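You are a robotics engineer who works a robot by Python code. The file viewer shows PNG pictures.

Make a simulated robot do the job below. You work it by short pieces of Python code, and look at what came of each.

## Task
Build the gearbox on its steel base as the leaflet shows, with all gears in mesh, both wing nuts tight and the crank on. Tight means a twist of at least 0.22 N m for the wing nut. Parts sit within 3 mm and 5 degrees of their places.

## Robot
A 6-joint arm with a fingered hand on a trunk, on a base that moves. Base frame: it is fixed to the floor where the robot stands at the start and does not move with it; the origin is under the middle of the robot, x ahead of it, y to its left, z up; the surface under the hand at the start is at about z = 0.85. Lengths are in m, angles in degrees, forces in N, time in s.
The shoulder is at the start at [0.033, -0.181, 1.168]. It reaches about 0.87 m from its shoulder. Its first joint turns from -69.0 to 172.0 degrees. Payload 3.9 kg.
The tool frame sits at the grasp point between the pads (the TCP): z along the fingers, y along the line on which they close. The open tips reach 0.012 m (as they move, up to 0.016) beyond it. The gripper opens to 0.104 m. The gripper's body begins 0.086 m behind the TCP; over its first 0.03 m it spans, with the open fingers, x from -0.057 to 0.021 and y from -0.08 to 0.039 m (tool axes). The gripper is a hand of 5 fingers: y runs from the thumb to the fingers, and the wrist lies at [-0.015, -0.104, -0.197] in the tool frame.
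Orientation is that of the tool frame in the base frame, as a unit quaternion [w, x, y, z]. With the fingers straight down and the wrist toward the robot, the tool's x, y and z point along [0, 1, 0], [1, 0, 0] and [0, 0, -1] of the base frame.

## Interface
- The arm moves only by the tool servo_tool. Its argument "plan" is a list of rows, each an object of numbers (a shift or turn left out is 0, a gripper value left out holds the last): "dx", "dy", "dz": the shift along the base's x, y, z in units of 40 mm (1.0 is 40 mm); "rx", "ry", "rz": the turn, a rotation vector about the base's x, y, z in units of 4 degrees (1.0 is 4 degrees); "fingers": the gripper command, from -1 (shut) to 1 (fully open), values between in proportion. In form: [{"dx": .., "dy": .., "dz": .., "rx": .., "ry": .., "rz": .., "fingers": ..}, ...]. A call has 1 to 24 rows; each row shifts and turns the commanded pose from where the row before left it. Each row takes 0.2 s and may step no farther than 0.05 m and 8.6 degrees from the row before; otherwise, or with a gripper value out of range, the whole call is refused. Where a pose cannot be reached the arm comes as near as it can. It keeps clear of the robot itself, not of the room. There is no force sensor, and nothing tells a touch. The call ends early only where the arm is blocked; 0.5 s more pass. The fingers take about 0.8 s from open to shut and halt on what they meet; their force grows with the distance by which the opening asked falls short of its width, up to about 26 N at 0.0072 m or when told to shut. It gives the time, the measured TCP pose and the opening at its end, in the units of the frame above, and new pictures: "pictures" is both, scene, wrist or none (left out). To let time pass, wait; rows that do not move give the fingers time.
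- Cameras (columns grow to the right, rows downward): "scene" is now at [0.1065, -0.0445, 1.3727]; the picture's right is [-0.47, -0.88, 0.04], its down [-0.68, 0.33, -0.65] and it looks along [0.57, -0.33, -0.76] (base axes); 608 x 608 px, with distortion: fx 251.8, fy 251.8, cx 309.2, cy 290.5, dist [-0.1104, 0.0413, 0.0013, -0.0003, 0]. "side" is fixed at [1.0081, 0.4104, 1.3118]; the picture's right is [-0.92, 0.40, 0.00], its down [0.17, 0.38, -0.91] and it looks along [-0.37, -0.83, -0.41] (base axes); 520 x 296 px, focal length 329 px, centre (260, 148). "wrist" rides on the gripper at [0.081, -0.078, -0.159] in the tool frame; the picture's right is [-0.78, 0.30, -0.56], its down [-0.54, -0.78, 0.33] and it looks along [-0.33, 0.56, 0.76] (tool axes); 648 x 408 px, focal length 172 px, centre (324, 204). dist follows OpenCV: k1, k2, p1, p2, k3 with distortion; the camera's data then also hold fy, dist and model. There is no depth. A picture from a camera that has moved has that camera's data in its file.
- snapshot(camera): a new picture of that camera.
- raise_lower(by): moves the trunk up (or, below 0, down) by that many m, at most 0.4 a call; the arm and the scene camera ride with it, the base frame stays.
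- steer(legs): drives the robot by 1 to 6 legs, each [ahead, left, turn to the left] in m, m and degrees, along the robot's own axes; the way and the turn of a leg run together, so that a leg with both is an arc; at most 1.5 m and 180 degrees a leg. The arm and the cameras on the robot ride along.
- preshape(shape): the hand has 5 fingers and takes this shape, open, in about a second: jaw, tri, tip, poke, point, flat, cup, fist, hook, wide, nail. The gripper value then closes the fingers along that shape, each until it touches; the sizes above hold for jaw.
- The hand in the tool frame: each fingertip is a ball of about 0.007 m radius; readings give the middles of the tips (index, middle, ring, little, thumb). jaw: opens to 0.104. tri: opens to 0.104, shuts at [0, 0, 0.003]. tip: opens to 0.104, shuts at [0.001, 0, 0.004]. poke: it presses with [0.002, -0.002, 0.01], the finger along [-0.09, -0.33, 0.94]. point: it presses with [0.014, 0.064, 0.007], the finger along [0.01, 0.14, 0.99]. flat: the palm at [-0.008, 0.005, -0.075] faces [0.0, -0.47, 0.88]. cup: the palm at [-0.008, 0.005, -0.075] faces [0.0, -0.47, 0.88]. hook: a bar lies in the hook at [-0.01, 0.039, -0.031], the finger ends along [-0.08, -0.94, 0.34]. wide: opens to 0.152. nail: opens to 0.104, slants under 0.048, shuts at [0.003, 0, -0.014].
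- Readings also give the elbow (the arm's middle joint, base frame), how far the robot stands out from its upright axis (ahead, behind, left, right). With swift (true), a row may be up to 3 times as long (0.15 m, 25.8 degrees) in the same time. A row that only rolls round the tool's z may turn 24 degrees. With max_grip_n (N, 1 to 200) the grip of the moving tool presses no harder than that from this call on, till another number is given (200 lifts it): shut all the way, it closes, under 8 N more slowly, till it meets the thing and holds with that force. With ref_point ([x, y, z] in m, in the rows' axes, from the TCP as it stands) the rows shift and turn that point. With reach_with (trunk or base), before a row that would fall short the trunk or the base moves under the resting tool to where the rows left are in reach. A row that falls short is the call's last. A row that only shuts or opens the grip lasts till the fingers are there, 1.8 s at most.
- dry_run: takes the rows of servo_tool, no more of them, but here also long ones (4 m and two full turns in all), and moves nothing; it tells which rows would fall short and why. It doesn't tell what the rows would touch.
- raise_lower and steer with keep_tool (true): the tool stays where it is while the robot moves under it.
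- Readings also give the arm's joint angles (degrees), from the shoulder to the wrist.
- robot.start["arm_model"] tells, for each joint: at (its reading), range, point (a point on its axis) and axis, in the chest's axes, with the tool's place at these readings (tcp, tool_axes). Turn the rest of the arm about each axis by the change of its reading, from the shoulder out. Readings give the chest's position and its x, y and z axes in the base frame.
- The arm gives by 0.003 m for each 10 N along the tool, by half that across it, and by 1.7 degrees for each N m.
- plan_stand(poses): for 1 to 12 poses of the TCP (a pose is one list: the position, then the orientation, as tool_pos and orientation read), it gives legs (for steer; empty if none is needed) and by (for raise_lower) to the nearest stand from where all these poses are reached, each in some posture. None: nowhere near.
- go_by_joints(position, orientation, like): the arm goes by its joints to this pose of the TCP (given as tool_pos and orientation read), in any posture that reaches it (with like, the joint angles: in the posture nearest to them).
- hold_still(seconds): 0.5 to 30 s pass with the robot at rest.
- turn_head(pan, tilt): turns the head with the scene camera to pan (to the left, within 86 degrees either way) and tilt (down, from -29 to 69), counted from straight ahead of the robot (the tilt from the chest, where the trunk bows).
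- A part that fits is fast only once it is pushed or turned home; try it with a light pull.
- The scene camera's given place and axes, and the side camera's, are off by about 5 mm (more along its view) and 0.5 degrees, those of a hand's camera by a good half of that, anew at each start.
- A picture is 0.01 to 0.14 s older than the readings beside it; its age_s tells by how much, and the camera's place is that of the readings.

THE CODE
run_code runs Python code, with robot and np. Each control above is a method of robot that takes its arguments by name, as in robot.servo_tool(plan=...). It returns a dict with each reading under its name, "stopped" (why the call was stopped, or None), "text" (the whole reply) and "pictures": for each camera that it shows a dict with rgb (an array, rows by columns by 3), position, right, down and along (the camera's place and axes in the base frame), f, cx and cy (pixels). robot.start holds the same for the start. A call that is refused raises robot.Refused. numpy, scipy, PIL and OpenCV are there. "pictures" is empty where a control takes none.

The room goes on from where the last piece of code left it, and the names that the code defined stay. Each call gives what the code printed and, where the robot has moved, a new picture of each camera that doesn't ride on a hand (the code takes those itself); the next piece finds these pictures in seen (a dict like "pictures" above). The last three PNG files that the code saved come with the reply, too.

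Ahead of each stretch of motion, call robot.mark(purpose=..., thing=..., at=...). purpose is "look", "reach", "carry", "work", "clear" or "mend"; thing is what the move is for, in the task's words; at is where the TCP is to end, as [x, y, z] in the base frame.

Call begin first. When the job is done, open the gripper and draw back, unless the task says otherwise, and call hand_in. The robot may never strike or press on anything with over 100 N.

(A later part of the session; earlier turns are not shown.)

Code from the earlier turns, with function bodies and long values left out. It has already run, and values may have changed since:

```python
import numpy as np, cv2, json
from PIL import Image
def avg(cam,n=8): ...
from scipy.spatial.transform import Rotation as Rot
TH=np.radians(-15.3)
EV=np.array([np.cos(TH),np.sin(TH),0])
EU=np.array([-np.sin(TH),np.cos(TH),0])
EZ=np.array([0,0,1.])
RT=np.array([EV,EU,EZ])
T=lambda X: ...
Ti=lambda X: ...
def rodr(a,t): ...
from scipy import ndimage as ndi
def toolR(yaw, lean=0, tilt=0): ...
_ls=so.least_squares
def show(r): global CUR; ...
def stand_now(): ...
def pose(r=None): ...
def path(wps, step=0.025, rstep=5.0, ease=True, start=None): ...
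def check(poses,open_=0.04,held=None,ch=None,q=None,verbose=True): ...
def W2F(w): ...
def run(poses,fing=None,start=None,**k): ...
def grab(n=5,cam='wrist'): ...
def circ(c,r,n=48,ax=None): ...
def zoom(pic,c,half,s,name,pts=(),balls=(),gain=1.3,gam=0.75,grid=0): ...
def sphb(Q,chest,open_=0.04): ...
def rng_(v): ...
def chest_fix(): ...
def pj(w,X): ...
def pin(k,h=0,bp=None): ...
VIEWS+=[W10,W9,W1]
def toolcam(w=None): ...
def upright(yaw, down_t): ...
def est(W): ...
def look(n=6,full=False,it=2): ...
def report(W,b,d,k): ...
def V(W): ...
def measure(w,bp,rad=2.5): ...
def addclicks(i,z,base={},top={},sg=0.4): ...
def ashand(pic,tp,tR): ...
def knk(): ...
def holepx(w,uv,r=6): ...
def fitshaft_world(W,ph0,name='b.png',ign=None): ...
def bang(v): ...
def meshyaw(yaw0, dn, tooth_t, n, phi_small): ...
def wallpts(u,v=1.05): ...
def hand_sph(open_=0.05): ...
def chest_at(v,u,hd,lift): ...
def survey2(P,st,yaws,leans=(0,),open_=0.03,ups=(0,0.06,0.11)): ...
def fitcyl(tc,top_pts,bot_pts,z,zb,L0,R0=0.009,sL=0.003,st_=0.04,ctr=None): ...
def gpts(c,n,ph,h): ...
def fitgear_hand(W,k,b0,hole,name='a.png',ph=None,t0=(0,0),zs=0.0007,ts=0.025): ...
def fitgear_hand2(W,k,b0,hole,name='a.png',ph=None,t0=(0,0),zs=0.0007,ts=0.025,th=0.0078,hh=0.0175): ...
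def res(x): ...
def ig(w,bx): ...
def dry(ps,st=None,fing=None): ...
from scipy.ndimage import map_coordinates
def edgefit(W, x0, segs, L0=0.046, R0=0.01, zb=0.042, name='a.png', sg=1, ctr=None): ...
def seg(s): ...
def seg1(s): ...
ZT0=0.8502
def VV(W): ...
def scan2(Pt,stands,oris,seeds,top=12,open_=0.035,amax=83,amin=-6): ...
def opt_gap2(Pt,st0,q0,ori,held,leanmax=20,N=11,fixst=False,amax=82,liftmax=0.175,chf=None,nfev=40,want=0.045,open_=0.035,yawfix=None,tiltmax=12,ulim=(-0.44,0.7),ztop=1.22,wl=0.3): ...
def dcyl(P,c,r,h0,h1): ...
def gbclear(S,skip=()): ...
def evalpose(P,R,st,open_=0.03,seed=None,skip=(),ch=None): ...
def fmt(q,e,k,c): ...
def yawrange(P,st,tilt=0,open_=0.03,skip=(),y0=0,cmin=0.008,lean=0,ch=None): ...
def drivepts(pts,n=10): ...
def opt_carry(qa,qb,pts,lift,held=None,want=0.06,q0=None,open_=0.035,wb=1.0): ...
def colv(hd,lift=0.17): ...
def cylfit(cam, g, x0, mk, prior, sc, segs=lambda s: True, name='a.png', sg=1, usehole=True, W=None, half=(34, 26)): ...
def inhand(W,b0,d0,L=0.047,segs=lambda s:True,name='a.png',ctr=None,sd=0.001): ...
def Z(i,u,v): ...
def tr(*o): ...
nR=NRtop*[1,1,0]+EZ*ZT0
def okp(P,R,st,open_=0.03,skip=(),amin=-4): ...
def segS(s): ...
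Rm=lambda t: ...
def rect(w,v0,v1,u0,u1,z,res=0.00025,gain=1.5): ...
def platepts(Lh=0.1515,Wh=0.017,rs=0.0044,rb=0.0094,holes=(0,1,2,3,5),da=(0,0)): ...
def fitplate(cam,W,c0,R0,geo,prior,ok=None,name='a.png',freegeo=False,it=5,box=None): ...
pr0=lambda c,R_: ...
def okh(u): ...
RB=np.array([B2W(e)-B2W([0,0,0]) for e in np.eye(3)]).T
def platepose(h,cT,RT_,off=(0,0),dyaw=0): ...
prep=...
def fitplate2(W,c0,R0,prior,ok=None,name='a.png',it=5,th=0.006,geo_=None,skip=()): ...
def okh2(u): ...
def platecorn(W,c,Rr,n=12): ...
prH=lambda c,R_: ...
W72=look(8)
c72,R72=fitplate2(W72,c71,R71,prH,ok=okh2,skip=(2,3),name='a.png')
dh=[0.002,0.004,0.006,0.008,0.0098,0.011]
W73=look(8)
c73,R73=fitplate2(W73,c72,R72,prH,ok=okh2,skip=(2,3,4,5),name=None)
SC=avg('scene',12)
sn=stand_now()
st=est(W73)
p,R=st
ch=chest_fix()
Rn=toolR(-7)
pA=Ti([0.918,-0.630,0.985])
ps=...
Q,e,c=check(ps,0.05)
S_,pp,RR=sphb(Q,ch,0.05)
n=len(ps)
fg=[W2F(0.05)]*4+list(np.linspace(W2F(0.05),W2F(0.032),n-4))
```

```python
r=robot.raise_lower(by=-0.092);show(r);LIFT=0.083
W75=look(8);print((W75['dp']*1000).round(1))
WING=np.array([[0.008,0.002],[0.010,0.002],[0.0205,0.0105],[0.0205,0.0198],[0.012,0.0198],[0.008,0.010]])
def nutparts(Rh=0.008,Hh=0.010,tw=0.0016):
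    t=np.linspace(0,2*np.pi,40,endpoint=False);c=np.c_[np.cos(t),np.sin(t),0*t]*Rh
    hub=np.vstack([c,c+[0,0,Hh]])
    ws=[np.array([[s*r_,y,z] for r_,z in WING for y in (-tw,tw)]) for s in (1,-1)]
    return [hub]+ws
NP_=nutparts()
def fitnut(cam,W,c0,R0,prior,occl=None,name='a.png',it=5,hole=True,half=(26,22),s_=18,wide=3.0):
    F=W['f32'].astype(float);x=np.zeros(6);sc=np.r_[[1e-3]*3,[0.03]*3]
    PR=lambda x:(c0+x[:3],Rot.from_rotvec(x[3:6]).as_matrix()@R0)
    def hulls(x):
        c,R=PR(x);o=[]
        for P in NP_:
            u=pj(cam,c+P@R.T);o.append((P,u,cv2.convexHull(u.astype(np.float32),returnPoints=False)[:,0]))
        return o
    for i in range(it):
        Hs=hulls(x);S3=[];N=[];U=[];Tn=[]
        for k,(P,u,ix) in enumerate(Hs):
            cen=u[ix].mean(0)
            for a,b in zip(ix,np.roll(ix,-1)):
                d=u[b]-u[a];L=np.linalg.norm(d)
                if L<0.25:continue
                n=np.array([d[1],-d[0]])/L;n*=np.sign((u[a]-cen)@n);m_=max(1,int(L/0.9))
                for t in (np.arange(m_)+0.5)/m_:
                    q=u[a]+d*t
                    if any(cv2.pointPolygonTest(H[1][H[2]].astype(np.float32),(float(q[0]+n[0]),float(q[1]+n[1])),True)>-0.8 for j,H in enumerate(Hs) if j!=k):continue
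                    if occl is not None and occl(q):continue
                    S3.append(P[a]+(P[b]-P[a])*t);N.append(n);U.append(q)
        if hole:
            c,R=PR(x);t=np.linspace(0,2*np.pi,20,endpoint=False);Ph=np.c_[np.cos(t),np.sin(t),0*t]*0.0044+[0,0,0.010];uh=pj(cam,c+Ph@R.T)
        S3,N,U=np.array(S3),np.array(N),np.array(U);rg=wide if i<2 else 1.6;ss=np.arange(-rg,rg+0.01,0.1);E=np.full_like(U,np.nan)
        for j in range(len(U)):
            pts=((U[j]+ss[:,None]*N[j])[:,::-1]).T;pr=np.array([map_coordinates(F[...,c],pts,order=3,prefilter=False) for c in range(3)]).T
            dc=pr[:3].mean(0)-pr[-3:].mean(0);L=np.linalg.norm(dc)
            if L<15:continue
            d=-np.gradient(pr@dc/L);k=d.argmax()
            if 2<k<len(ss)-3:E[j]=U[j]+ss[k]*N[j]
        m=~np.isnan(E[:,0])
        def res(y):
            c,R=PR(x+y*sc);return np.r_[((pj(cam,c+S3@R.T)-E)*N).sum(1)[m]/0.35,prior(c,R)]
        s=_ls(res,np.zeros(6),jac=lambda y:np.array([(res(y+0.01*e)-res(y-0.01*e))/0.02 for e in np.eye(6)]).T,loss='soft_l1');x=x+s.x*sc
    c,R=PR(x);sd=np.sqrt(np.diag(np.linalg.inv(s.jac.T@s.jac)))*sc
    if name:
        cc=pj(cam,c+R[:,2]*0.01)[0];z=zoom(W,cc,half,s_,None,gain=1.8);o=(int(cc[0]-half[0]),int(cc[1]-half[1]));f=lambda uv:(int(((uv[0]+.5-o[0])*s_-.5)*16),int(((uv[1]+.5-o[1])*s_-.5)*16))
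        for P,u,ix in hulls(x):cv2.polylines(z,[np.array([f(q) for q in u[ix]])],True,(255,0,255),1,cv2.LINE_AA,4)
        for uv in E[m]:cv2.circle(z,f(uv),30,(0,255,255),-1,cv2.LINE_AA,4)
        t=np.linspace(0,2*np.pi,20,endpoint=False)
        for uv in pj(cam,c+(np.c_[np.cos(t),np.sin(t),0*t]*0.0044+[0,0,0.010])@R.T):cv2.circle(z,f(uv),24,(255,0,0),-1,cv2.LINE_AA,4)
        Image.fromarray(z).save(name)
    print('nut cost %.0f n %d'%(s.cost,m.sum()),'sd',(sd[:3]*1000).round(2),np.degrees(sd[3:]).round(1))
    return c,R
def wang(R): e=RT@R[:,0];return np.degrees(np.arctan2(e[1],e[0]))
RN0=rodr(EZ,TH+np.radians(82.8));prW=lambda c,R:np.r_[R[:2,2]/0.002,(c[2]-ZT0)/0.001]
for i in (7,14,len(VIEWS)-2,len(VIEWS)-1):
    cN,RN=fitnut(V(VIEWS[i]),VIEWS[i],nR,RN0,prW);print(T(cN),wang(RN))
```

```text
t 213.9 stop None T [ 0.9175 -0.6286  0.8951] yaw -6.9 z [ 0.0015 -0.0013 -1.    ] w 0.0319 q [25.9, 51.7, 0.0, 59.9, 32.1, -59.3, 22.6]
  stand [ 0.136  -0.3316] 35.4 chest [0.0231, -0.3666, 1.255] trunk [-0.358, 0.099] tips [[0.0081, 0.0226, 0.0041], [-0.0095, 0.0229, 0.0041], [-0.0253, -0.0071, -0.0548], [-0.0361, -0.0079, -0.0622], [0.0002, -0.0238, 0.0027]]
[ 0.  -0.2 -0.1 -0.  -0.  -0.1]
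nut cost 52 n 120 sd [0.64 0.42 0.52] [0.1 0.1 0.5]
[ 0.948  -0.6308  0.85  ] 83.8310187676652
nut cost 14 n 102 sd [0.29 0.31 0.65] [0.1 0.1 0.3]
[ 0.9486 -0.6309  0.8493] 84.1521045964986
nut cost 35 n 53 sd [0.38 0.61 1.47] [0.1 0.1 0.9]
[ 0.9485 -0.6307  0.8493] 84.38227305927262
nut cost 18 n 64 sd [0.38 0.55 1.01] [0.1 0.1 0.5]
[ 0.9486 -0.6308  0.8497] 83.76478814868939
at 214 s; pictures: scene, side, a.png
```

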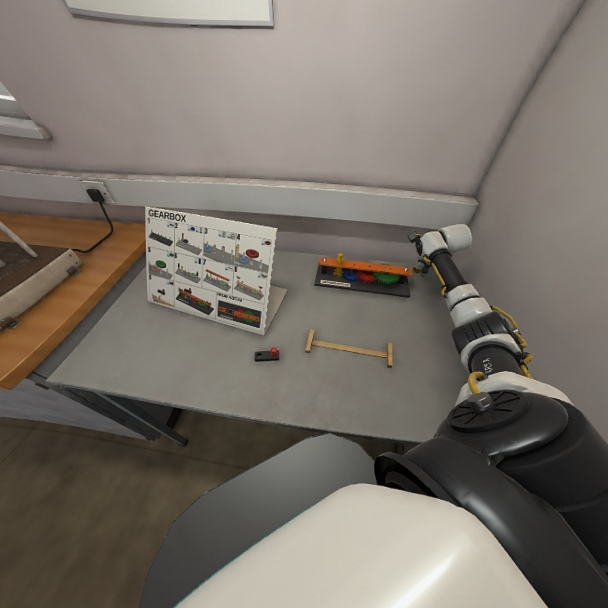

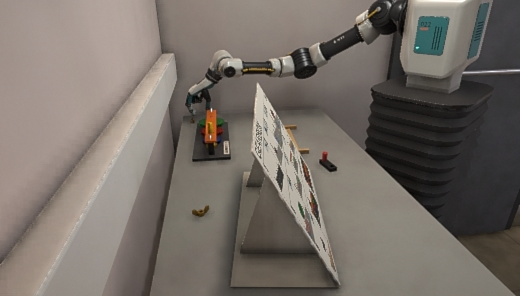

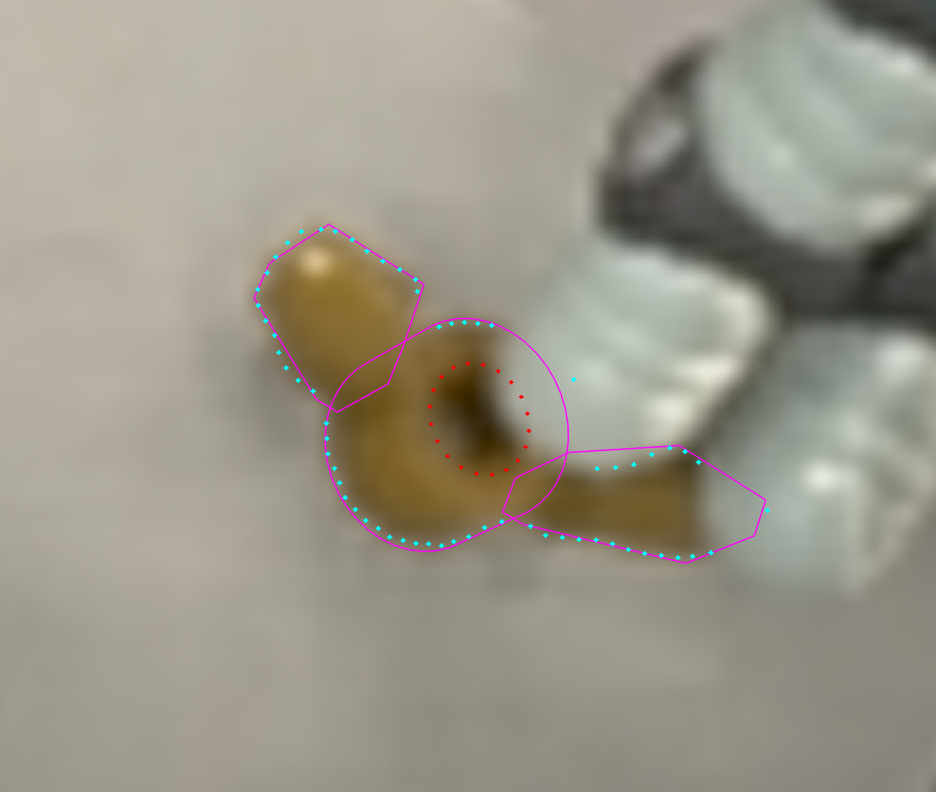

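```python
nR=Ti([0.9485,-0.6308,0.8498]);st=est(W75);Rn=toolR(-6,0,-2)
pg=nR+EZ*0.0124
ps=path([(pg+EZ*0.029-EV*0.010,Rn),(pg+EZ*0.020,Rn),(pg+EZ*0.008,Rn),(pg+EZ*0.001,Rn)],step=[0.014,0.011,0.008,0.005],start=st)
check(ps,0.03)
if dry(ps,st):
    r=run(ps,fing=W2F(0.030),start=st)
    W76=look(8);print((W76['dp']*1000).round(1));p,R=est(W76)
    def occl_hand(W):
        tc=toolcam(W);tips=np.array(W['tips'])[[0,1,4]];B=[]
        for t,d in zip(tips,([0,0.75,-0.66],[0,0.75,-0.66],[0,-0.5,-0.87])):
            for s in (0,0.006,0.012,0.02):
                x=t+np.array(d)*s;B.append((pj(tc,x)[0],0.0078*172/((x-tc['position'])@tc['along'])*1.08))
        return lambda q:any(np.linalg.norm(q-u)<r_+0.8 for u,r_ in B)
    cN,RN=fitnut(V(W76),W76,nR,RN0,prW,occl=occl_hand(W76));print(T(cN),wang(RN),'in tool',(R.T@(cN-p)*1000).round(1),'tips over table',[round((p+R@t)[2]-0.8498,4) for t in np.array(CUR['fingertips'])[[0,1,4]]])
```

```text
rows 8 ikerr 0.0000 jm 34 maxdq 6 alpha 45..51 elb min 36 |j6| min 48 {'duct': 0.039, 'wall': 0.053, 'wallR': 0.071} end [ 42.  45.   0.  36.  27. -48.   9.]
dry: every row is in reach
t 215.8 stop None T [ 0.9483 -0.6318  0.8634] yaw -6.4 z [ 0.0343 -0.003  -0.9994] w 0.0307 q [42.6, 44.9, 0.0, 35.0, 26.6, -47.7, 8.8]
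  stand [ 0.1359 -0.3316] 35.4 chest [0.0218, -0.366, 1.2566] trunk [-0.358, 0.099] tips [[0.0076, 0.0218, 0.004], [-0.0082, 0.0217, 0.0043], [-0.0253, -0.0071, -0.0548], [-0.0361, -0.0079, -0.0622], [0.0012, -0.0229, 0.0025]]
  err mm [-0.2 -1.   0.2] deg [ 0.05  0.02 -0.4 ]
[ 0.4  0.3 -0.  -0.  -0.1 -0.6]
nut cost 28 n 82 sd [0.28 0.58 0.92] [0.1 0.1 0.3]
[ 0.9483 -0.6313  0.849 ] 84.17836606811501 in tool [-0.1 -1.1 13.5] tips over table [np.float64(0.0095), np.float64(0.0092), np.float64(0.0095)]
at 216 s; pictures: scene, side, a.png
```

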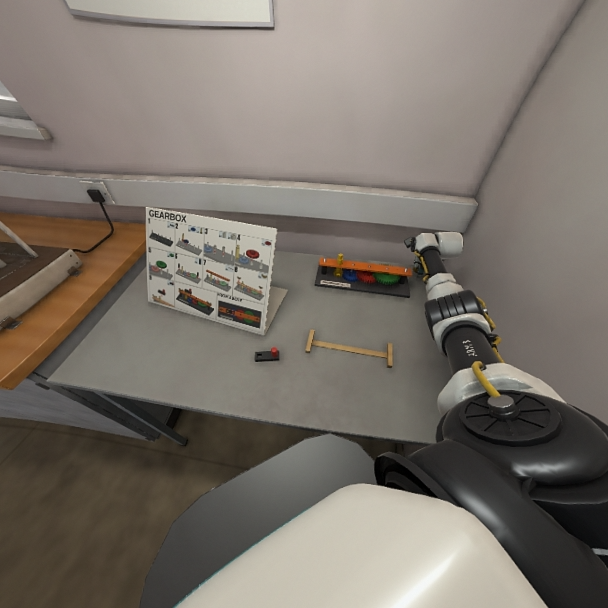

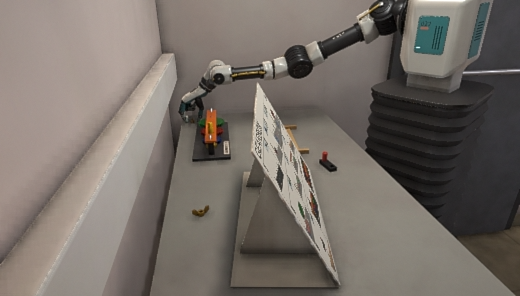

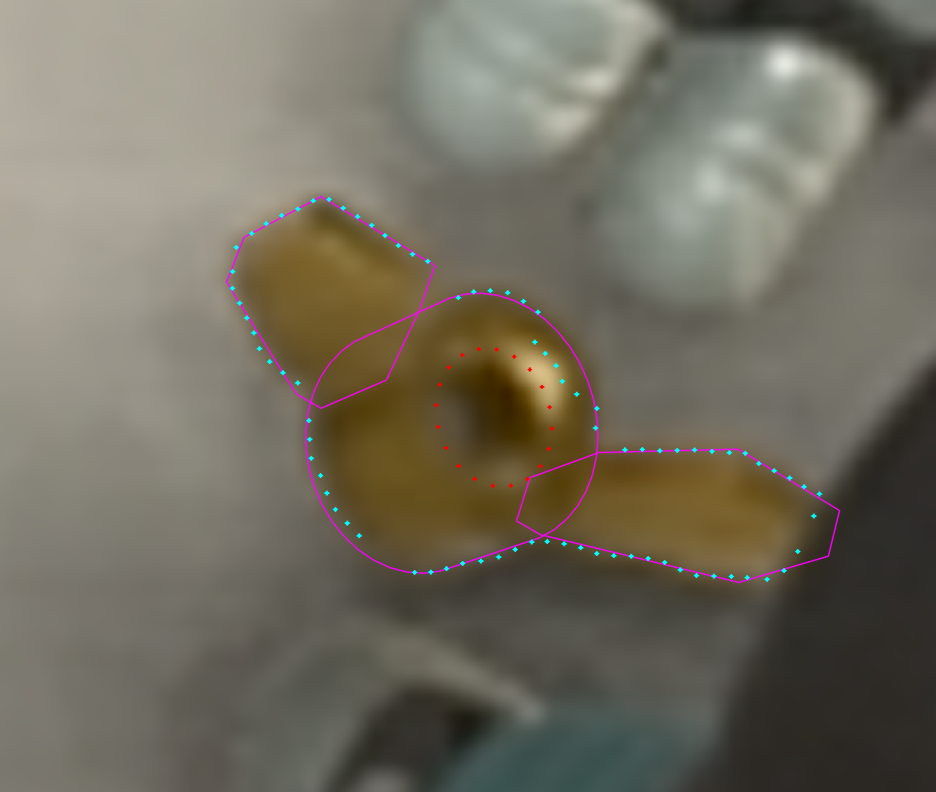

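```python
st=est(W76);p,R=st
pg=p-EZ*0.0019-R[:,1]*0.0008
r=run([(pg,R),(pg,R),(pg,R)],fing=[W2F(0.030),W2F(0.022),-1],start=st,max_grip_n=9)
W77=look(8);p,R=est(W77)
cN,RN=fitnut(V(W77),W77,cN,RN,lambda c,R:np.r_[R[:2,2]/0.03,(c[2]-0.8496)/0.0006],occl=occl_hand(W77));print(T(cN),wang(RN),np.degrees(RN[:2,2]),'in tool',(R.T@(cN-p)*1000).round(1),'tips over table',[round((p+R@t)[2]-0.8498,4) for t in np.array(CUR['fingertips'])[[0,1,4]]])
```

```text
t 217.5 stop None T [ 0.9492 -0.6318  0.8603] yaw -6.4 z [ 0.0345 -0.0058 -0.9994] w 0.0173 q [42.8, 44.8, 0.0, 34.4, 26.6, -47.3, 8.5]
  stand [ 0.136  -0.3316] 35.4 chest [0.0216, -0.3659, 1.2566] trunk [-0.358, 0.099] tips [[0.0095, 0.0138, 0.0029], [-0.0084, 0.0122, 0.0021], [-0.0254, -0.0057, -0.0648], [-0.0369, -0.0061, -0.0703], [0.0008, -0.01, 0.0004]]
  err mm [ 1.  -0.6 -0.3] deg [-0.13 -0.01 -0.08]
nut cost 21 n 35 sd [0.47 0.66 0.86] [1.5 2.  0.6]
[ 0.9521 -0.6309  0.8491] 89.96333560311164 [-5.9938  1.9804] in tool [ 1.3  2.9 11.5] tips over table [np.float64(0.0083), np.float64(0.0091), np.float64(0.01)]
at 217 s; pictures: scene, side, a.png
```

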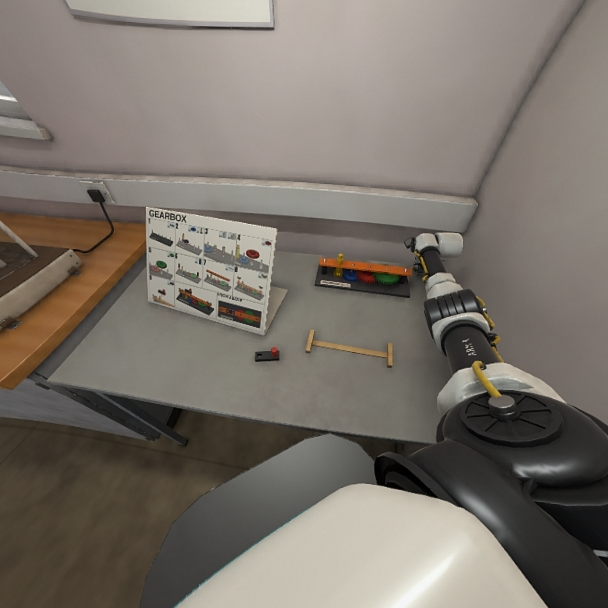

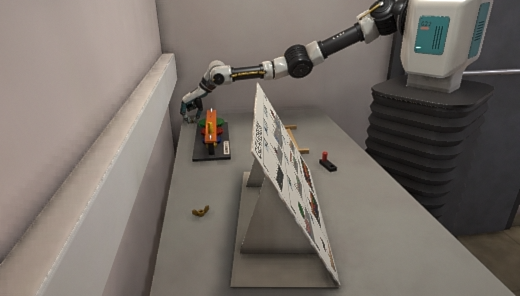

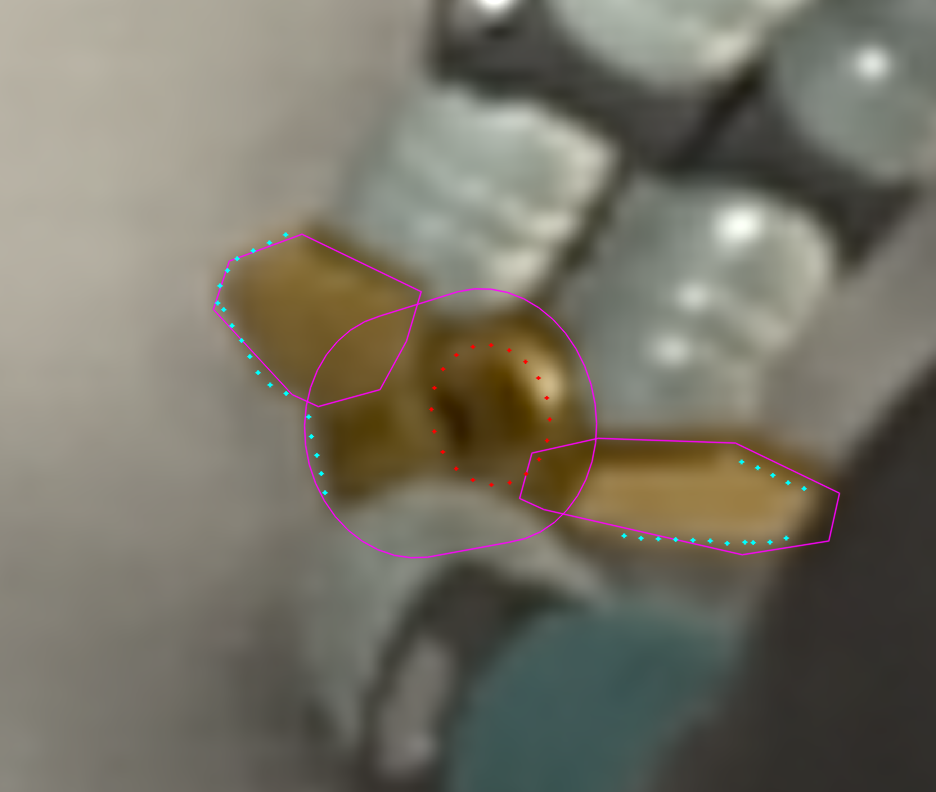

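```python
st=est(W77);p,R=st
robot.mark(purpose='carry',thing='right wing nut',at=[float(x) for x in pin(6,0.078)])
r=run([(p+EZ*0.004,R),(p+EZ*0.010-EV*0.001,R),(p+EZ*0.018-EV*0.004,R)],start=st)
W78=look(8);p2,R2=est(W78);cH=R.T@(cN-p);RH=R.T@RN
cH,RH=fitnut(toolcam(W78),W78,cH,RH,lambda c,R_:np.r_[R_[:2,2]/0.15,(c[2]-0.011)/0.001],occl=occl_hand(W78));print((cH*1000).round(1),RH.round(3))
```

```text
t 218.6 stop None T [ 0.9446 -0.6314  0.8761] yaw -6.4 z [ 0.0345 -0.0058 -0.9994] w 0.0162 q [37.5, 46.7, 0.0, 43.6, 27.8, -51.7, 12.9]
  stand [ 0.1359 -0.3316] 35.4 chest [0.0223, -0.3671, 1.2545] trunk [-0.358, 0.099] tips [[0.0081, 0.0133, 0.0033], [-0.0084, 0.0122, 0.0021], [-0.0251, -0.0041, -0.0656], [-0.037, -0.0053, -0.0711], [0.0008, -0.01, 0.0004]]
  err mm [-0.1  0.5 -2.5] deg [-0.02 -0.05 -0.12]
nut cost 9 n 38 sd [0.93 0.74 1.6 ] [1.4 1.4 0.6]
[-0.2  1.6 12.1] [[ 0.988 -0.14   0.064]
 [-0.145 -0.987  0.071]
 [ 0.053 -0.079 -0.995]]
at 219 s; pictures: scene, side, a.png
```

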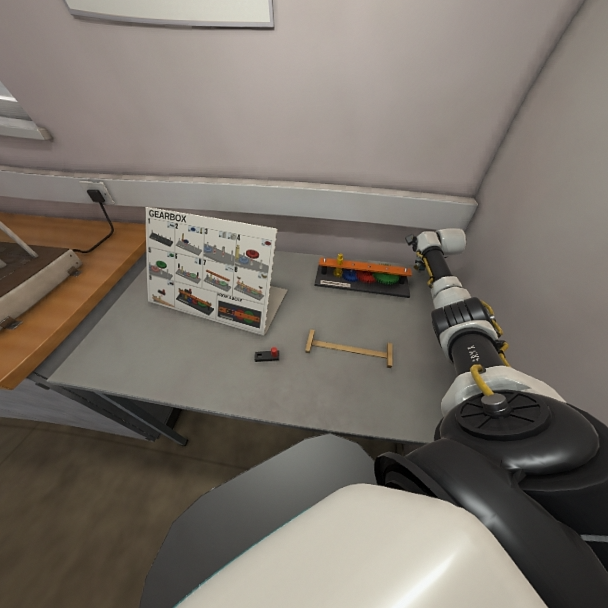

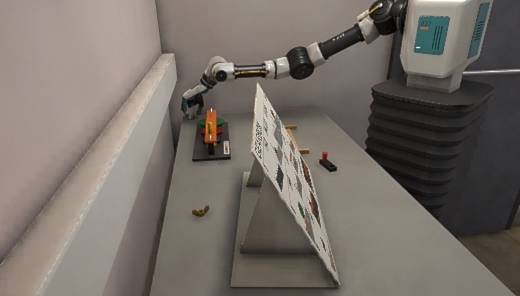

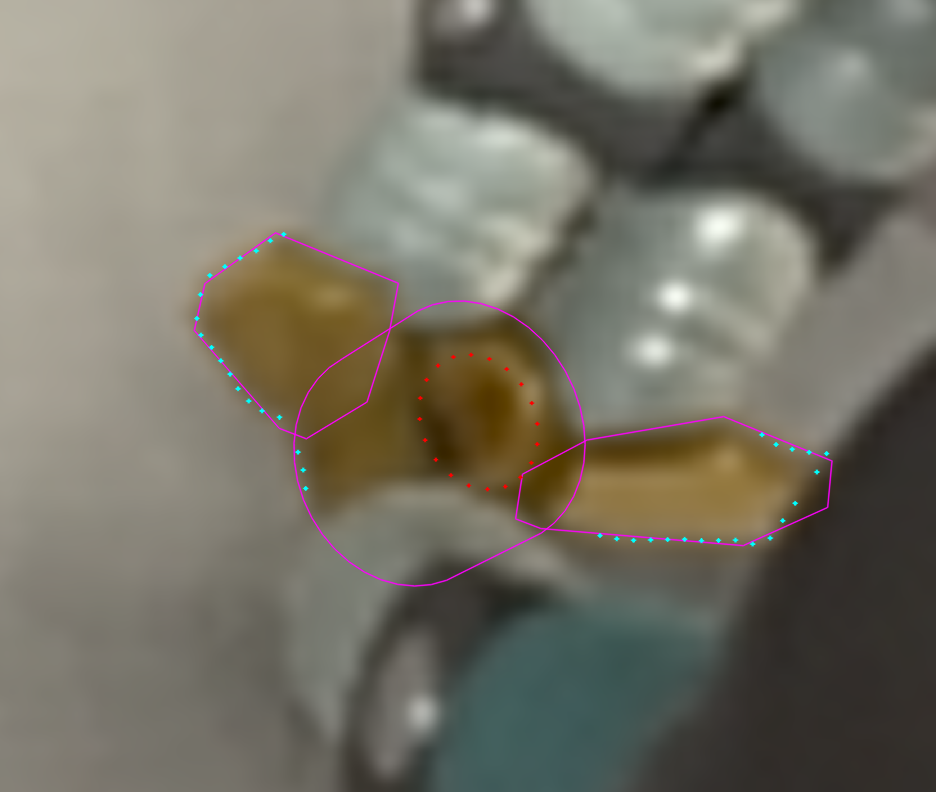

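```python
W78b=grab(20);W78b['dp']=W78['dp']
Image.fromarray(np.vstack([np.hstack([zoom(W_,(320,236),(24,17),14,None,gain=2.0,gam=0.9) for W_ in (W76,W77)]),np.hstack([zoom(W_,(320,236),(24,17),14,None,gain=2.0,gam=0.9) for W_ in (W78,W78b)])])).save('a.png')
```

```text
at 219 s; pictures: a.png
```

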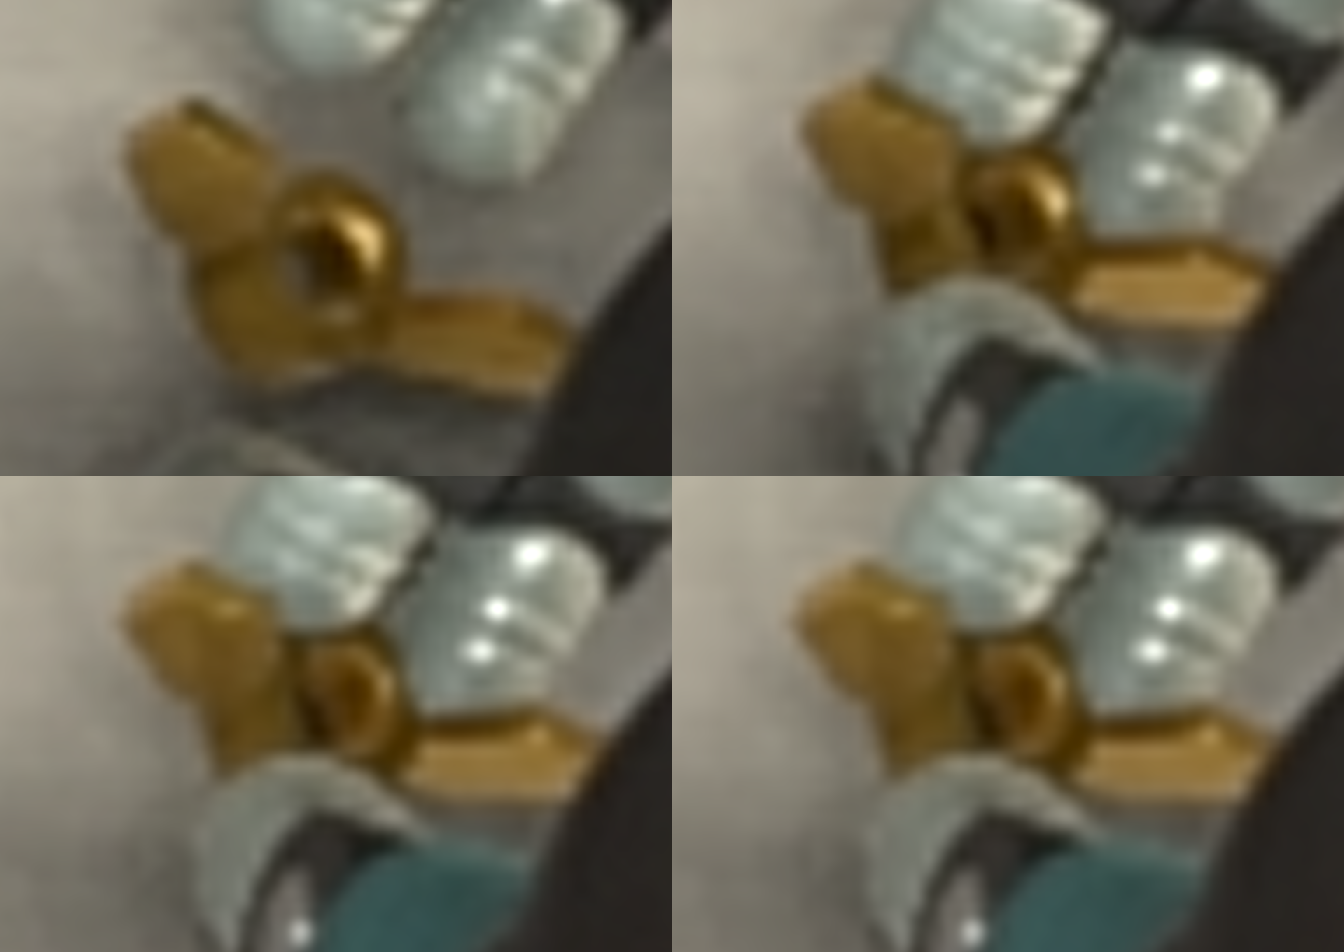

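```python
def nutparts2(g):
    Rh,Hh,tw,ro,zt,ri,zo,rl,zl=g
    t=np.linspace(0,2*np.pi,40,endpoint=False);c=np.c_[np.cos(t),np.sin(t),0*t]*Rh
    Wg=[[0.007,zl],[rl,zl],[ro,zo],[ro,zt],[ri,zt],[0.007,Hh-0.002]]
    return [np.vstack([c,c+[0,0,Hh]])]+[np.array([[s*r_,y,z] for r_,z in Wg for y in (-tw,tw)]) for s in (1,-1)]
def brass(W):
    F=W['f32'].astype(float);return (F[...,0]-F[...,2])/(F[...,0]+F[...,2]+8)
def rendernut(cam,parts,c,R,bx,ss=6,blur=0.75):
    im=np.zeros(((bx[3]-bx[1])*ss,(bx[2]-bx[0])*ss),np.uint8)
    for P in parts:
        u=(pj(cam,c+P@R.T)+0.5-bx[:2])*ss-0.5;cv2.fillConvexPoly(im,cv2.convexHull((u*16).round().astype(np.int32)),255,cv2.LINE_AA,4)
    return cv2.resize(cv2.GaussianBlur(im.astype(np.float32)/255,(0,0),blur*ss),(bx[2]-bx[0],bx[3]-bx[1]),interpolation=cv2.INTER_AREA)
def prepnut(cam,W,c,occ=None,half=26):
    cc=pj(cam,c)[0];bx=np.array([int(cc[0]-half),int(cc[1]-half),int(cc[0]+half+4),int(cc[1]+half-4)]);b=brass(W)[bx[1]:bx[3],bx[0]:bx[2]]
    yy,xx=np.mgrid[bx[1]:bx[3],bx[0]:bx[2]];wt=np.ones(b.shape) if occ is None else 1.0-occ(xx,yy)
    return bx,b,wt
tl=[]
for W_ in (W76,W77,W78b):
    b=brass(W_)[214:258,292:348];tl.append(cv2.resize(np.clip(b*400,0,255).astype(np.uint8),None,fx=8,fy=8,interpolation=cv2.INTER_CUBIC))
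Image.fromarray(np.hstack(tl)).save('a.png');print(np.round(brass(W78b)[232,298:345:2],2))
```

```text
[0.07 0.07 0.07 0.08 0.2  0.44 0.51 0.52 0.47 0.57 0.48 0.63 0.44 0.26 0.02 0.01 0.02 0.05 0.06 0.08 0.06 0.06 0.05 0.07]
at 219 s; pictures: a.png
```

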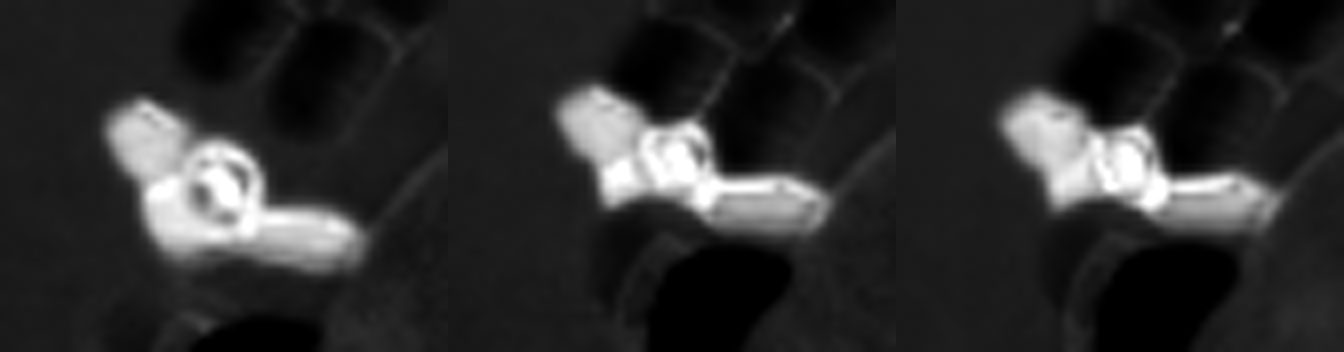

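```python
def tomask(b,lo=0.11,hi=0.36): return np.clip((b-lo)/(hi-lo),0,1)
def fillholes(m):
    f=ndi.binary_fill_holes(m>0.5);f=ndi.binary_erosion(f,iterations=1);return np.maximum(m,f)
def shell(xx,yy): return (xx-339.0)>(245.5-yy)*0.62   # thumb's base at the right
gN=np.array([0.008,0.010,0.0016,0.0205,0.0198,0.012,0.0105,0.010,0.002])
VW=[(VIEWS[7],None),(VIEWS[13],None),(VIEWS[14],None),(W76,shell),(VIEWS[8],None)]
DD=[]
for W_,oc in VW:
    w_=V(W_);bx,b,wt=prepnut(w_,W_,nR+EZ*0.01,oc,half=32);DD.append((w_,bx,fillholes(tomask(b)),wt))
def resm(x):
    g=gN+x[:9]*1e-3;parts=nutparts2(g);R=rodr(EZ,TH+np.radians(84+x[9]));o=[x[:9]/np.array([.5,1,.5,1,1,1,2,2,2])*0.3,x[10:]*0.3]
    for k,(w_,bx,m,wt) in enumerate(DD):o.append(((rendernut(w_,parts,nR+x[10+3*k:13+3*k]*1e-3,R,bx)-m)*wt).ravel())
    return np.concatenate(o)
def numjac(f,h): return lambda x:np.array([(f(x+h*e)-f(x-h*e))/(2*h) for e in np.eye(len(x))]).T
s=_ls(resm,np.zeros(25),jac=numjac(resm,0.15),max_nfev=10);gN2=gN+s.x[:9]*1e-3;print((gN2*1000).round(2),s.x[9:].round(2),s.cost)
NPARTS=nutparts2(gN2)
def fitnut2(W,c0,R0,prior,cam=None,occ=None,name='a.png',starts=((0,0),),quiet=False):
    cam=cam or toolcam(W);bx,b,wt=prepnut(cam,W,c0+R0[:,2]*0.01,occ);m=fillholes(tomask(b));sc=np.r_[[1e-3]*3,[0.05]*3]
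    def PR(y):
        x=y*sc;R=Rot.from_rotvec(x[3:6]).as_matrix()@R0;return c0+R0[:,2]*0.01+x[:3]-R[:,2]*0.01,R
    def res(y):
        c,R=PR(y);return np.r_[((rendernut(cam,NPARTS,c,R,bx)-m)*wt).ravel()/0.25,prior(c,R)]
    ss=[_ls(res,np.r_[0,0,0,np.radians(a)/0.05,np.radians(b_)/0.05,0],jac=numjac(res,0.15),max_nfev=15) for a,b_ in starts]
    s=min(ss,key=lambda s:s.cost);c,R=PR(s.x);sd=np.sqrt(np.diag(np.linalg.inv(s.jac.T@s.jac)))*sc
    if name:
        S_=16;cc=(bx[:2]+bx[2:])/2;hf=(bx[2:]-bx[:2])//2;z=zoom(W,cc,hf,S_,None,gain=2,gam=0.9);o=bx[:2];f=lambda uv:(int(((uv[0]+.5-o[0])*S_-.5)*16),int(((uv[1]+.5-o[1])*S_-.5)*16))
        for P in NPARTS:
            u=pj(cam,c+P@R.T);cv2.polylines(z,[np.array([f(q) for q in cv2.convexHull(u.astype(np.float32))[:,0]])],True,(255,0,255),1,cv2.LINE_AA,4)
        t=np.linspace(0,2*np.pi,20,endpoint=False)
        for uv in pj(cam,c+(np.c_[np.cos(t),np.sin(t),0*t]*0.0044+[0,0,gN2[1]])@R.T):cv2.circle(z,f(uv),24,(255,0,0),-1,cv2.LINE_AA,4)
        ct=cv2.findContours(cv2.resize((wt<0.5).astype(np.uint8),None,fx=S_,fy=S_,interpolation=cv2.INTER_NEAREST),cv2.RETR_LIST,cv2.CHAIN_APPROX_SIMPLE)[0];cv2.drawContours(z,ct,-1,(0,255,255),1)
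        Image.fromarray(z).save(name)
    if not quiet:print('nut',(c*1000).round(1),'up',np.degrees(R[:2,2]).round(1),'wing %.1f'%np.degrees(np.arctan2(R[1,0],R[0,0])),'cost',[round(s.cost,1) for s in ss],'sd',(sd[:3]*1000).round(1),np.degrees(sd[3:]).round(1))
    return c,R
def occ_tips(W,which=(0,1,4),rr=(0.0068,0.0068,0.0083)):
    tc=toolcam(W);B=[]
    for k,r_ in zip(which,rr):
        t=np.array(W['tips'])[k];d=np.array([0,-0.5,-0.87]) if k==4 else np.array([0,0.75,-0.66])
        for s in ((0,0.006,0.012) if k==4 else (0,)):
            x=t+d*s;B.append((pj(tc,x)[0],r_*172/((x-tc['position'])@tc['along'])))
    def f(xx,yy):
        o=shell(xx,yy)
        for u,r_ in B:o=o|(np.hypot(xx-u[0],yy-u[1])<r_+0.7)
        return o*1.0
    return f
p,R=est(W76);c76,R76=fitnut2(W76,R.T@(nR-p),R.T@RN0,lambda c,R_:np.r_[(c[2]-0.0127)/0.001],occ=shell,name=None);print('true up',np.degrees((R.T@EZ)[:2]))
prN=lambda c,R_:np.r_[((c+R_[:,2]*0.009)[2]-0.002)/0.001]
c77,R77=fitnut2(W77,np.array([0,0.002,0.011]),R76,prN,occ=occ_tips(W77),name='b.png',starts=((0,0),(10,0),(0,10),(-10,0)))
c78,R78=fitnut2(W78b,c77,R77,prN,occ=occ_tips(W78b),starts=((0,0),(10,0),(0,10),(-10,0)))
```

```text
[ 7.93  9.21  1.51 20.27 18.61 12.02  9.53 12.24  1.46] [-0.4   0.02 -0.23  0.75  0.39 -0.69 -0.22  0.69 -0.58 -0.53 -0.22 -0.74 -0.08 -0.04 -0.19  0.72] 13.945143308182697
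nut [ 0.  -1.2 12.4] up [-0.9  2.8] wing 0.1 cost [np.float64(50.0)] sd [0.3 0.3 0.7] [0.7 0.8 0.5]
true up [0.0176 1.9813]
nut [ 0.2  1.8 10.4] up [2.  3.3] wing -5.2 cost [np.float64(22.4), np.float64(22.5), np.float64(22.5), np.float64(22.5)] sd [0.4 0.4 0.8] [1.2 1.4 0.5]
nut [ 0.2  1.6 10.5] up [2.8 2.8] wing -7.7 cost [np.float64(14.2), np.float64(14.2), np.float64(14.2), np.float64(14.2)] sd [0.5 0.4 0.9] [1.2 1.3 0.5]
at 219 s; pictures: b.png, a.png
```

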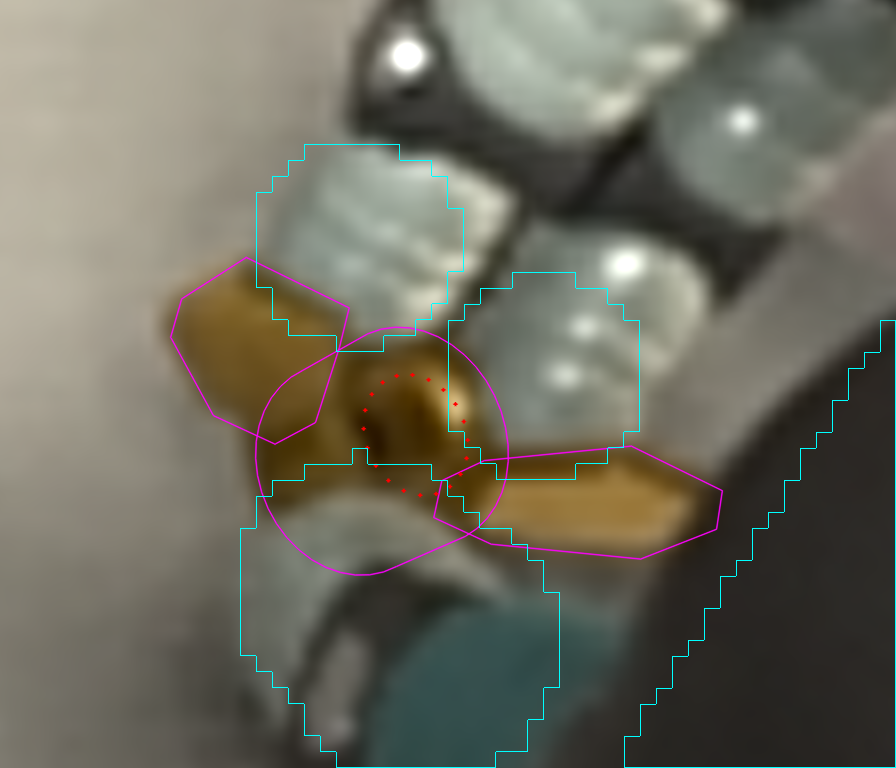

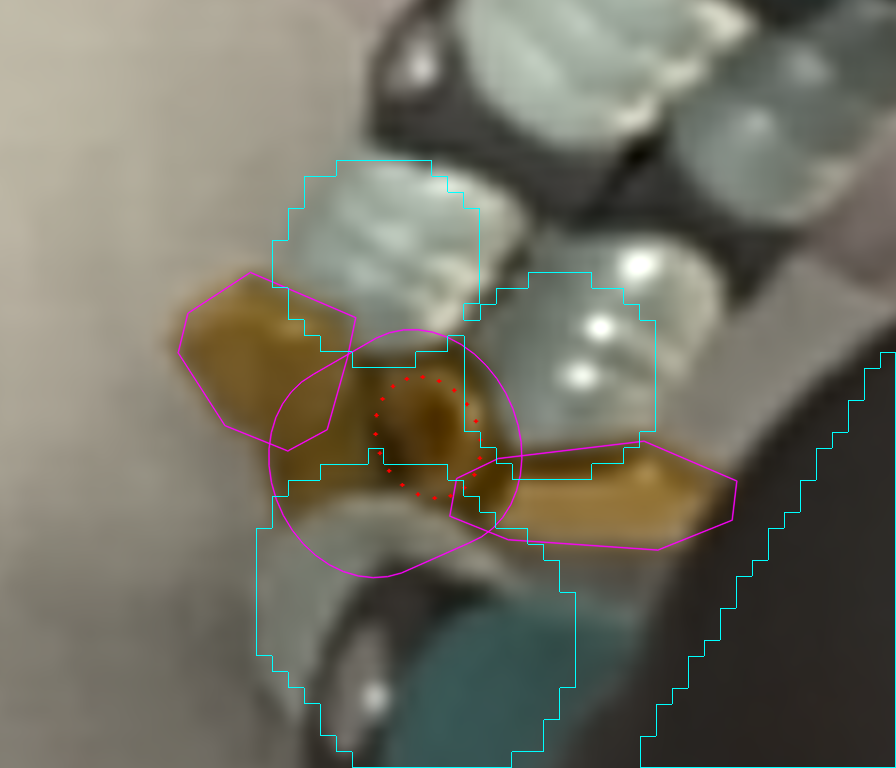

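```python
g=W78b['f32'].mean(2)
for y in (225,230,246,250):
    row=g[y,330:356];k=np.where(row<(row[-1]+row[:8].max())/2-8)[0];print(y,np.round(row[::2]).astype(int))
def shell(xx,yy): return (xx-336.3)>(242-yy)*0.70
p,R=est(W76);c76,R76=fitnut2(W76,R.T@(nR-p),R.T@RN0,lambda c,R_:np.r_[(c[2]-0.0127)/0.001],occ=shell,name=None)
c77,R77=fitnut2(W77,c77,R77,prN,occ=occ_tips(W77),name=None)
c78,R78=fitnut2(W78b,c78,R78,prN,occ=occ_tips(W78b))
sn=stand_now()
for lift in (0.083,0.10,0.12,0.14):print(lift,yawrange(pin(6,0.078),(*sn,lift),-2,skip=('s6',),y0=-7,cmin=0.012))
```

```text
225 [58 80 93 76 69 15 43 58 53 39 48 47 27]
230 [80 52 65 78 54 56 56 60 44 14 16 17 17]
246 [39 43 31 15 15 15 16 16 17 18 18 19 19]
250 [29 29 18 15 15 15 15 16 16 17 18 19 19]
nut [-0.2 -1.1 12.5] up [-0.3  2.9] wing 0.4 cost [np.float64(45.6)] sd [0.4 0.4 0.8] [0.7 0.8 0.5]
nut [ 0.3  1.8 10.3] up [1.7 3.5] wing -5.4 cost [np.float64(19.2)] sd [0.4 0.4 0.9] [1.3 1.5 0.5]
nut [ 0.2  1.7 10.8] up [2.5 3.1] wing -7.8 cost [np.float64(11.4)] sd [0.4 0.4 0.9] [1.1 1.4 0.5]
0.083 [(-97, 'duct'), (-2, 'wallR')]
0.1 [(-97, 'duct'), (8, 'wallR')]
0.12 [(-97, 'reach'), (73, 'reach')]
0.14 [(-92, 'reach'), (68, 'reach')]
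at 219 s; pictures: a.png
```

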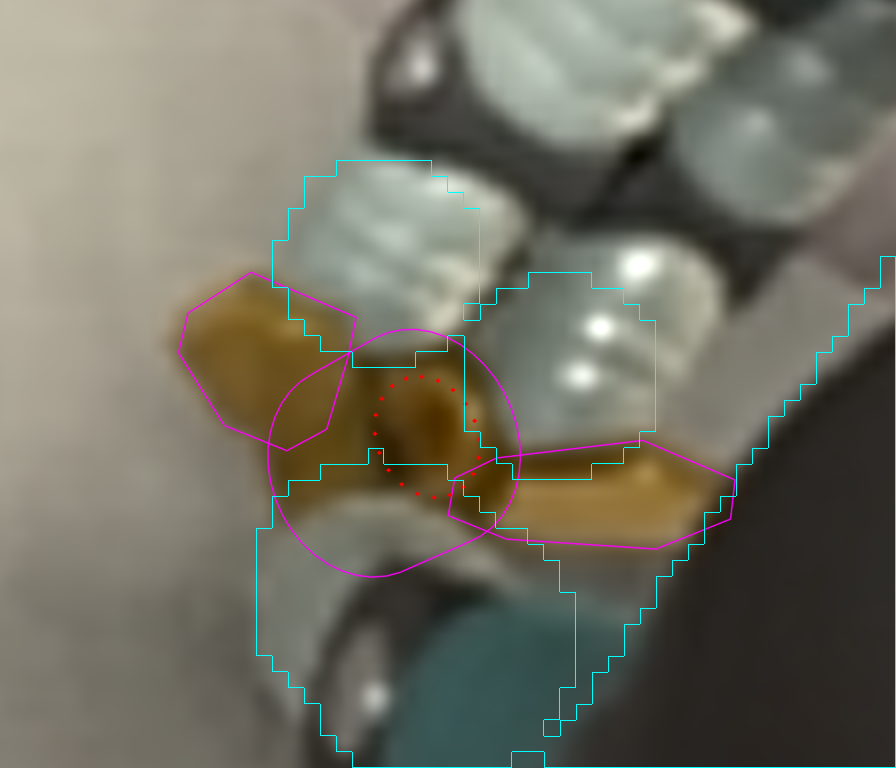

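```python
bN=np.array([0.0002,0.0015,0.0108]);dN=-Rot.from_rotvec(np.radians([2.4,-1.7,0])).apply([0,0,-1]);print(dN,-R78[:,2])
p,R=pose()
for l in (0.10,0.125):print(fmt(*evalpose(p+EZ*(l-0.083),R,(*sn,l),0.016)))
for lift in (0.12,0.135):
    q=None;print(lift)
    for yw in range(70,-101,-15):
        R1=upright(yw,dN);o=evalpose(pin(6,0.066)-R1@bN,R1,(*sn,lift),0.016,seed=q if q is not None else [40,50,0,50,80,-70,-60],skip=('s6','green'));q=o[0];print('  ',yw,fmt(*o))
```

```text
[-0.0297 -0.0419  0.9987] [-0.0437 -0.0535  0.9976]
[37, 46, 44, 28, -52, 13] duct 36
[38, 46, 42, 27, -51, 12] duct 25
0.12
   70 [54, 50, 28, 66, -85, -78] p5 36
   55 [28, 57, 58, 78, -72, -49] p5 37
   40 [15, 60, 71, 74, -59, -24] wallR 28
   25 [8, 61, 80, 61, -53, 2] wallR 14
   10 [6, 59, 84, 44, -55, 25] wallR 17
   -5 [8, 53, 85, 29, -63, 42] wallR 36
   -20 [13, 47, 84, 16, -72, 54] p5 50
   -35 [19, 41, 79, 5, -81, 63] p5 46
   -50 [26, 36, 72, -5, -88, 73] p5 42
   -65 [34, 32, 63, -13, -93, 82] p5 39
   -80 [42, 29, 50, -18, -97, 93] p5 37
   -95 [54, 27, 31, -22, -97, 106] duct 25
0.135
   70 [53, 49, 27, 66, -84, -80] E0.011 p5 33
   55 [29, 55, 54, 77, -71, -51] p5 37
   40 [16, 58, 69, 73, -59, -26] wallR 36
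   25 [9, 59, 78, 60, -52, 0] wallR 22
   10 [7, 56, 82, 43, -54, 23] wallR 25
   -5 [9, 51, 83, 28, -61, 41] wallR 44
   -20 [13, 45, 82, 15, -70, 53] p5 50
   -35 [19, 40, 77, 4, -79, 64] p5 46
   -50 [26, 35, 70, -6, -86, 73] p5 42
   -65 [34, 31, 60, -13, -91, 83] p5 39
   -80 [42, 28, 47, -19, -94, 95] p5 37
   -95 [55, 27, 25, -23, -94, 108] duct 25
at 219 s; pictures: none, as the robot has not moved
```

```python
dN=np.array([-0.03,-0.042,1]);dN/=np.linalg.norm(dN)
st=est(W78);p,R=st
r=run(path([(Ti([0.918,-0.622,0.898]),upright(0,dN))],step=0.016,start=st),start=st)
r=robot.raise_lower(by=0.057);show(r);LIFT=0.14
R1=upright(50,dN);pe=pin(6,0.077)-R1@bN;p,R=pose()
ps=path([(pe+EZ*0.007+(p-pe)*[1,1,0]*0.3,upright(32,dN)),(pe,R1)],step=[0.02,0.012],rstep=6.5)
Q,e,c=check(ps,0.016)
if c>0.018 and dry(ps):
    r=run(ps)
    W79=look(12);print((W79['dp']*1000).round(1));w=V(W79)
    zoom(w,(312,240),(36,28),14,'b.png',gain=1.8,pts=[circ(pin(6,0.0679),0.003,12),circ(pin(6,0.054),0.004,12)])
    o=report(W79,bN,dN,6)
```

```text
t 220.6 stop None T [ 0.9177 -0.6201  0.8986] yaw 0.2 z [ 0.0342  0.0318 -0.9989] w 0.0138 q [22.6, 54.2, 0.0, 62.8, 40.7, -55.7, 16.5]
  stand [ 0.136  -0.3316] 35.4 chest [0.0222, -0.3672, 1.2546] trunk [-0.358, 0.099] tips [[0.0081, 0.0133, 0.0033], [-0.009, 0.0121, 0.0031], [-0.0251, -0.0041, -0.0656], [-0.037, -0.0053, -0.0711], [0.0014, -0.0111, 0.0025]]
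  err mm [-0.3  1.9  0.6] deg [0.1  0.44 0.19]
t 221.9 stop None T [ 0.9178 -0.6221  0.9556] yaw 0.2 z [ 0.041   0.0341 -0.9986] w 0.0138 q [23.3, 53.1, 0.0, 60.8, 39.7, -55.1, 15.1]
  stand [ 0.1359 -0.3316] 35.4 chest [0.018, -0.3696, 1.3131] trunk [-0.415, 0.042] tips [[0.0081, 0.0133, 0.0033], [-0.009, 0.0121, 0.0031], [-0.0251, -0.0041, -0.0656], [-0.037, -0.0053, -0.0711], [0.0014, -0.0111, 0.0025]]
rows 10 ikerr 0.0000 jm 48 maxdq 7 alpha 54..59 elb min 60 |j6| min 55 {'duct': 0.047, 'wall': 0.091, 'wallR': 0.039} end [ 25.  57.   0.  60.  77. -67. -43.]
dry: every row is in reach
t 224.3 stop None T [ 0.8678 -0.5584  0.9502] yaw 49.8 z [ 0.0068  0.0497 -0.9987] w 0.0115 q [24.3, 56.8, 0.0, 60.7, 76.8, -66.7, -42.4]
  stand [ 0.1359 -0.3316] 35.4 chest [0.018, -0.3694, 1.3129] trunk [-0.415, 0.042] tips [[0.0081, 0.0133, 0.0033], [-0.009, 0.0121, 0.0031], [-0.0251, -0.0041, -0.0656], [-0.037, -0.0053, -0.0711], [0.0014, -0.0111, 0.0025]]
  err mm [-0.3  1.7 -0.5] deg [-0.1  -0.16 -0.14]
[-0.   1.3 -0.4  0.7 -0.2  0.6]
b.png origin 276 212 scale 14
part bottom rel. pin 6 [-2.4 -0.5 77.1] tilt [0.1 0.2] dp [-0.   1.3 -0.4  0.7 -0.2  0.6]
at 224 s; pictures: scene, side, b.png
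```

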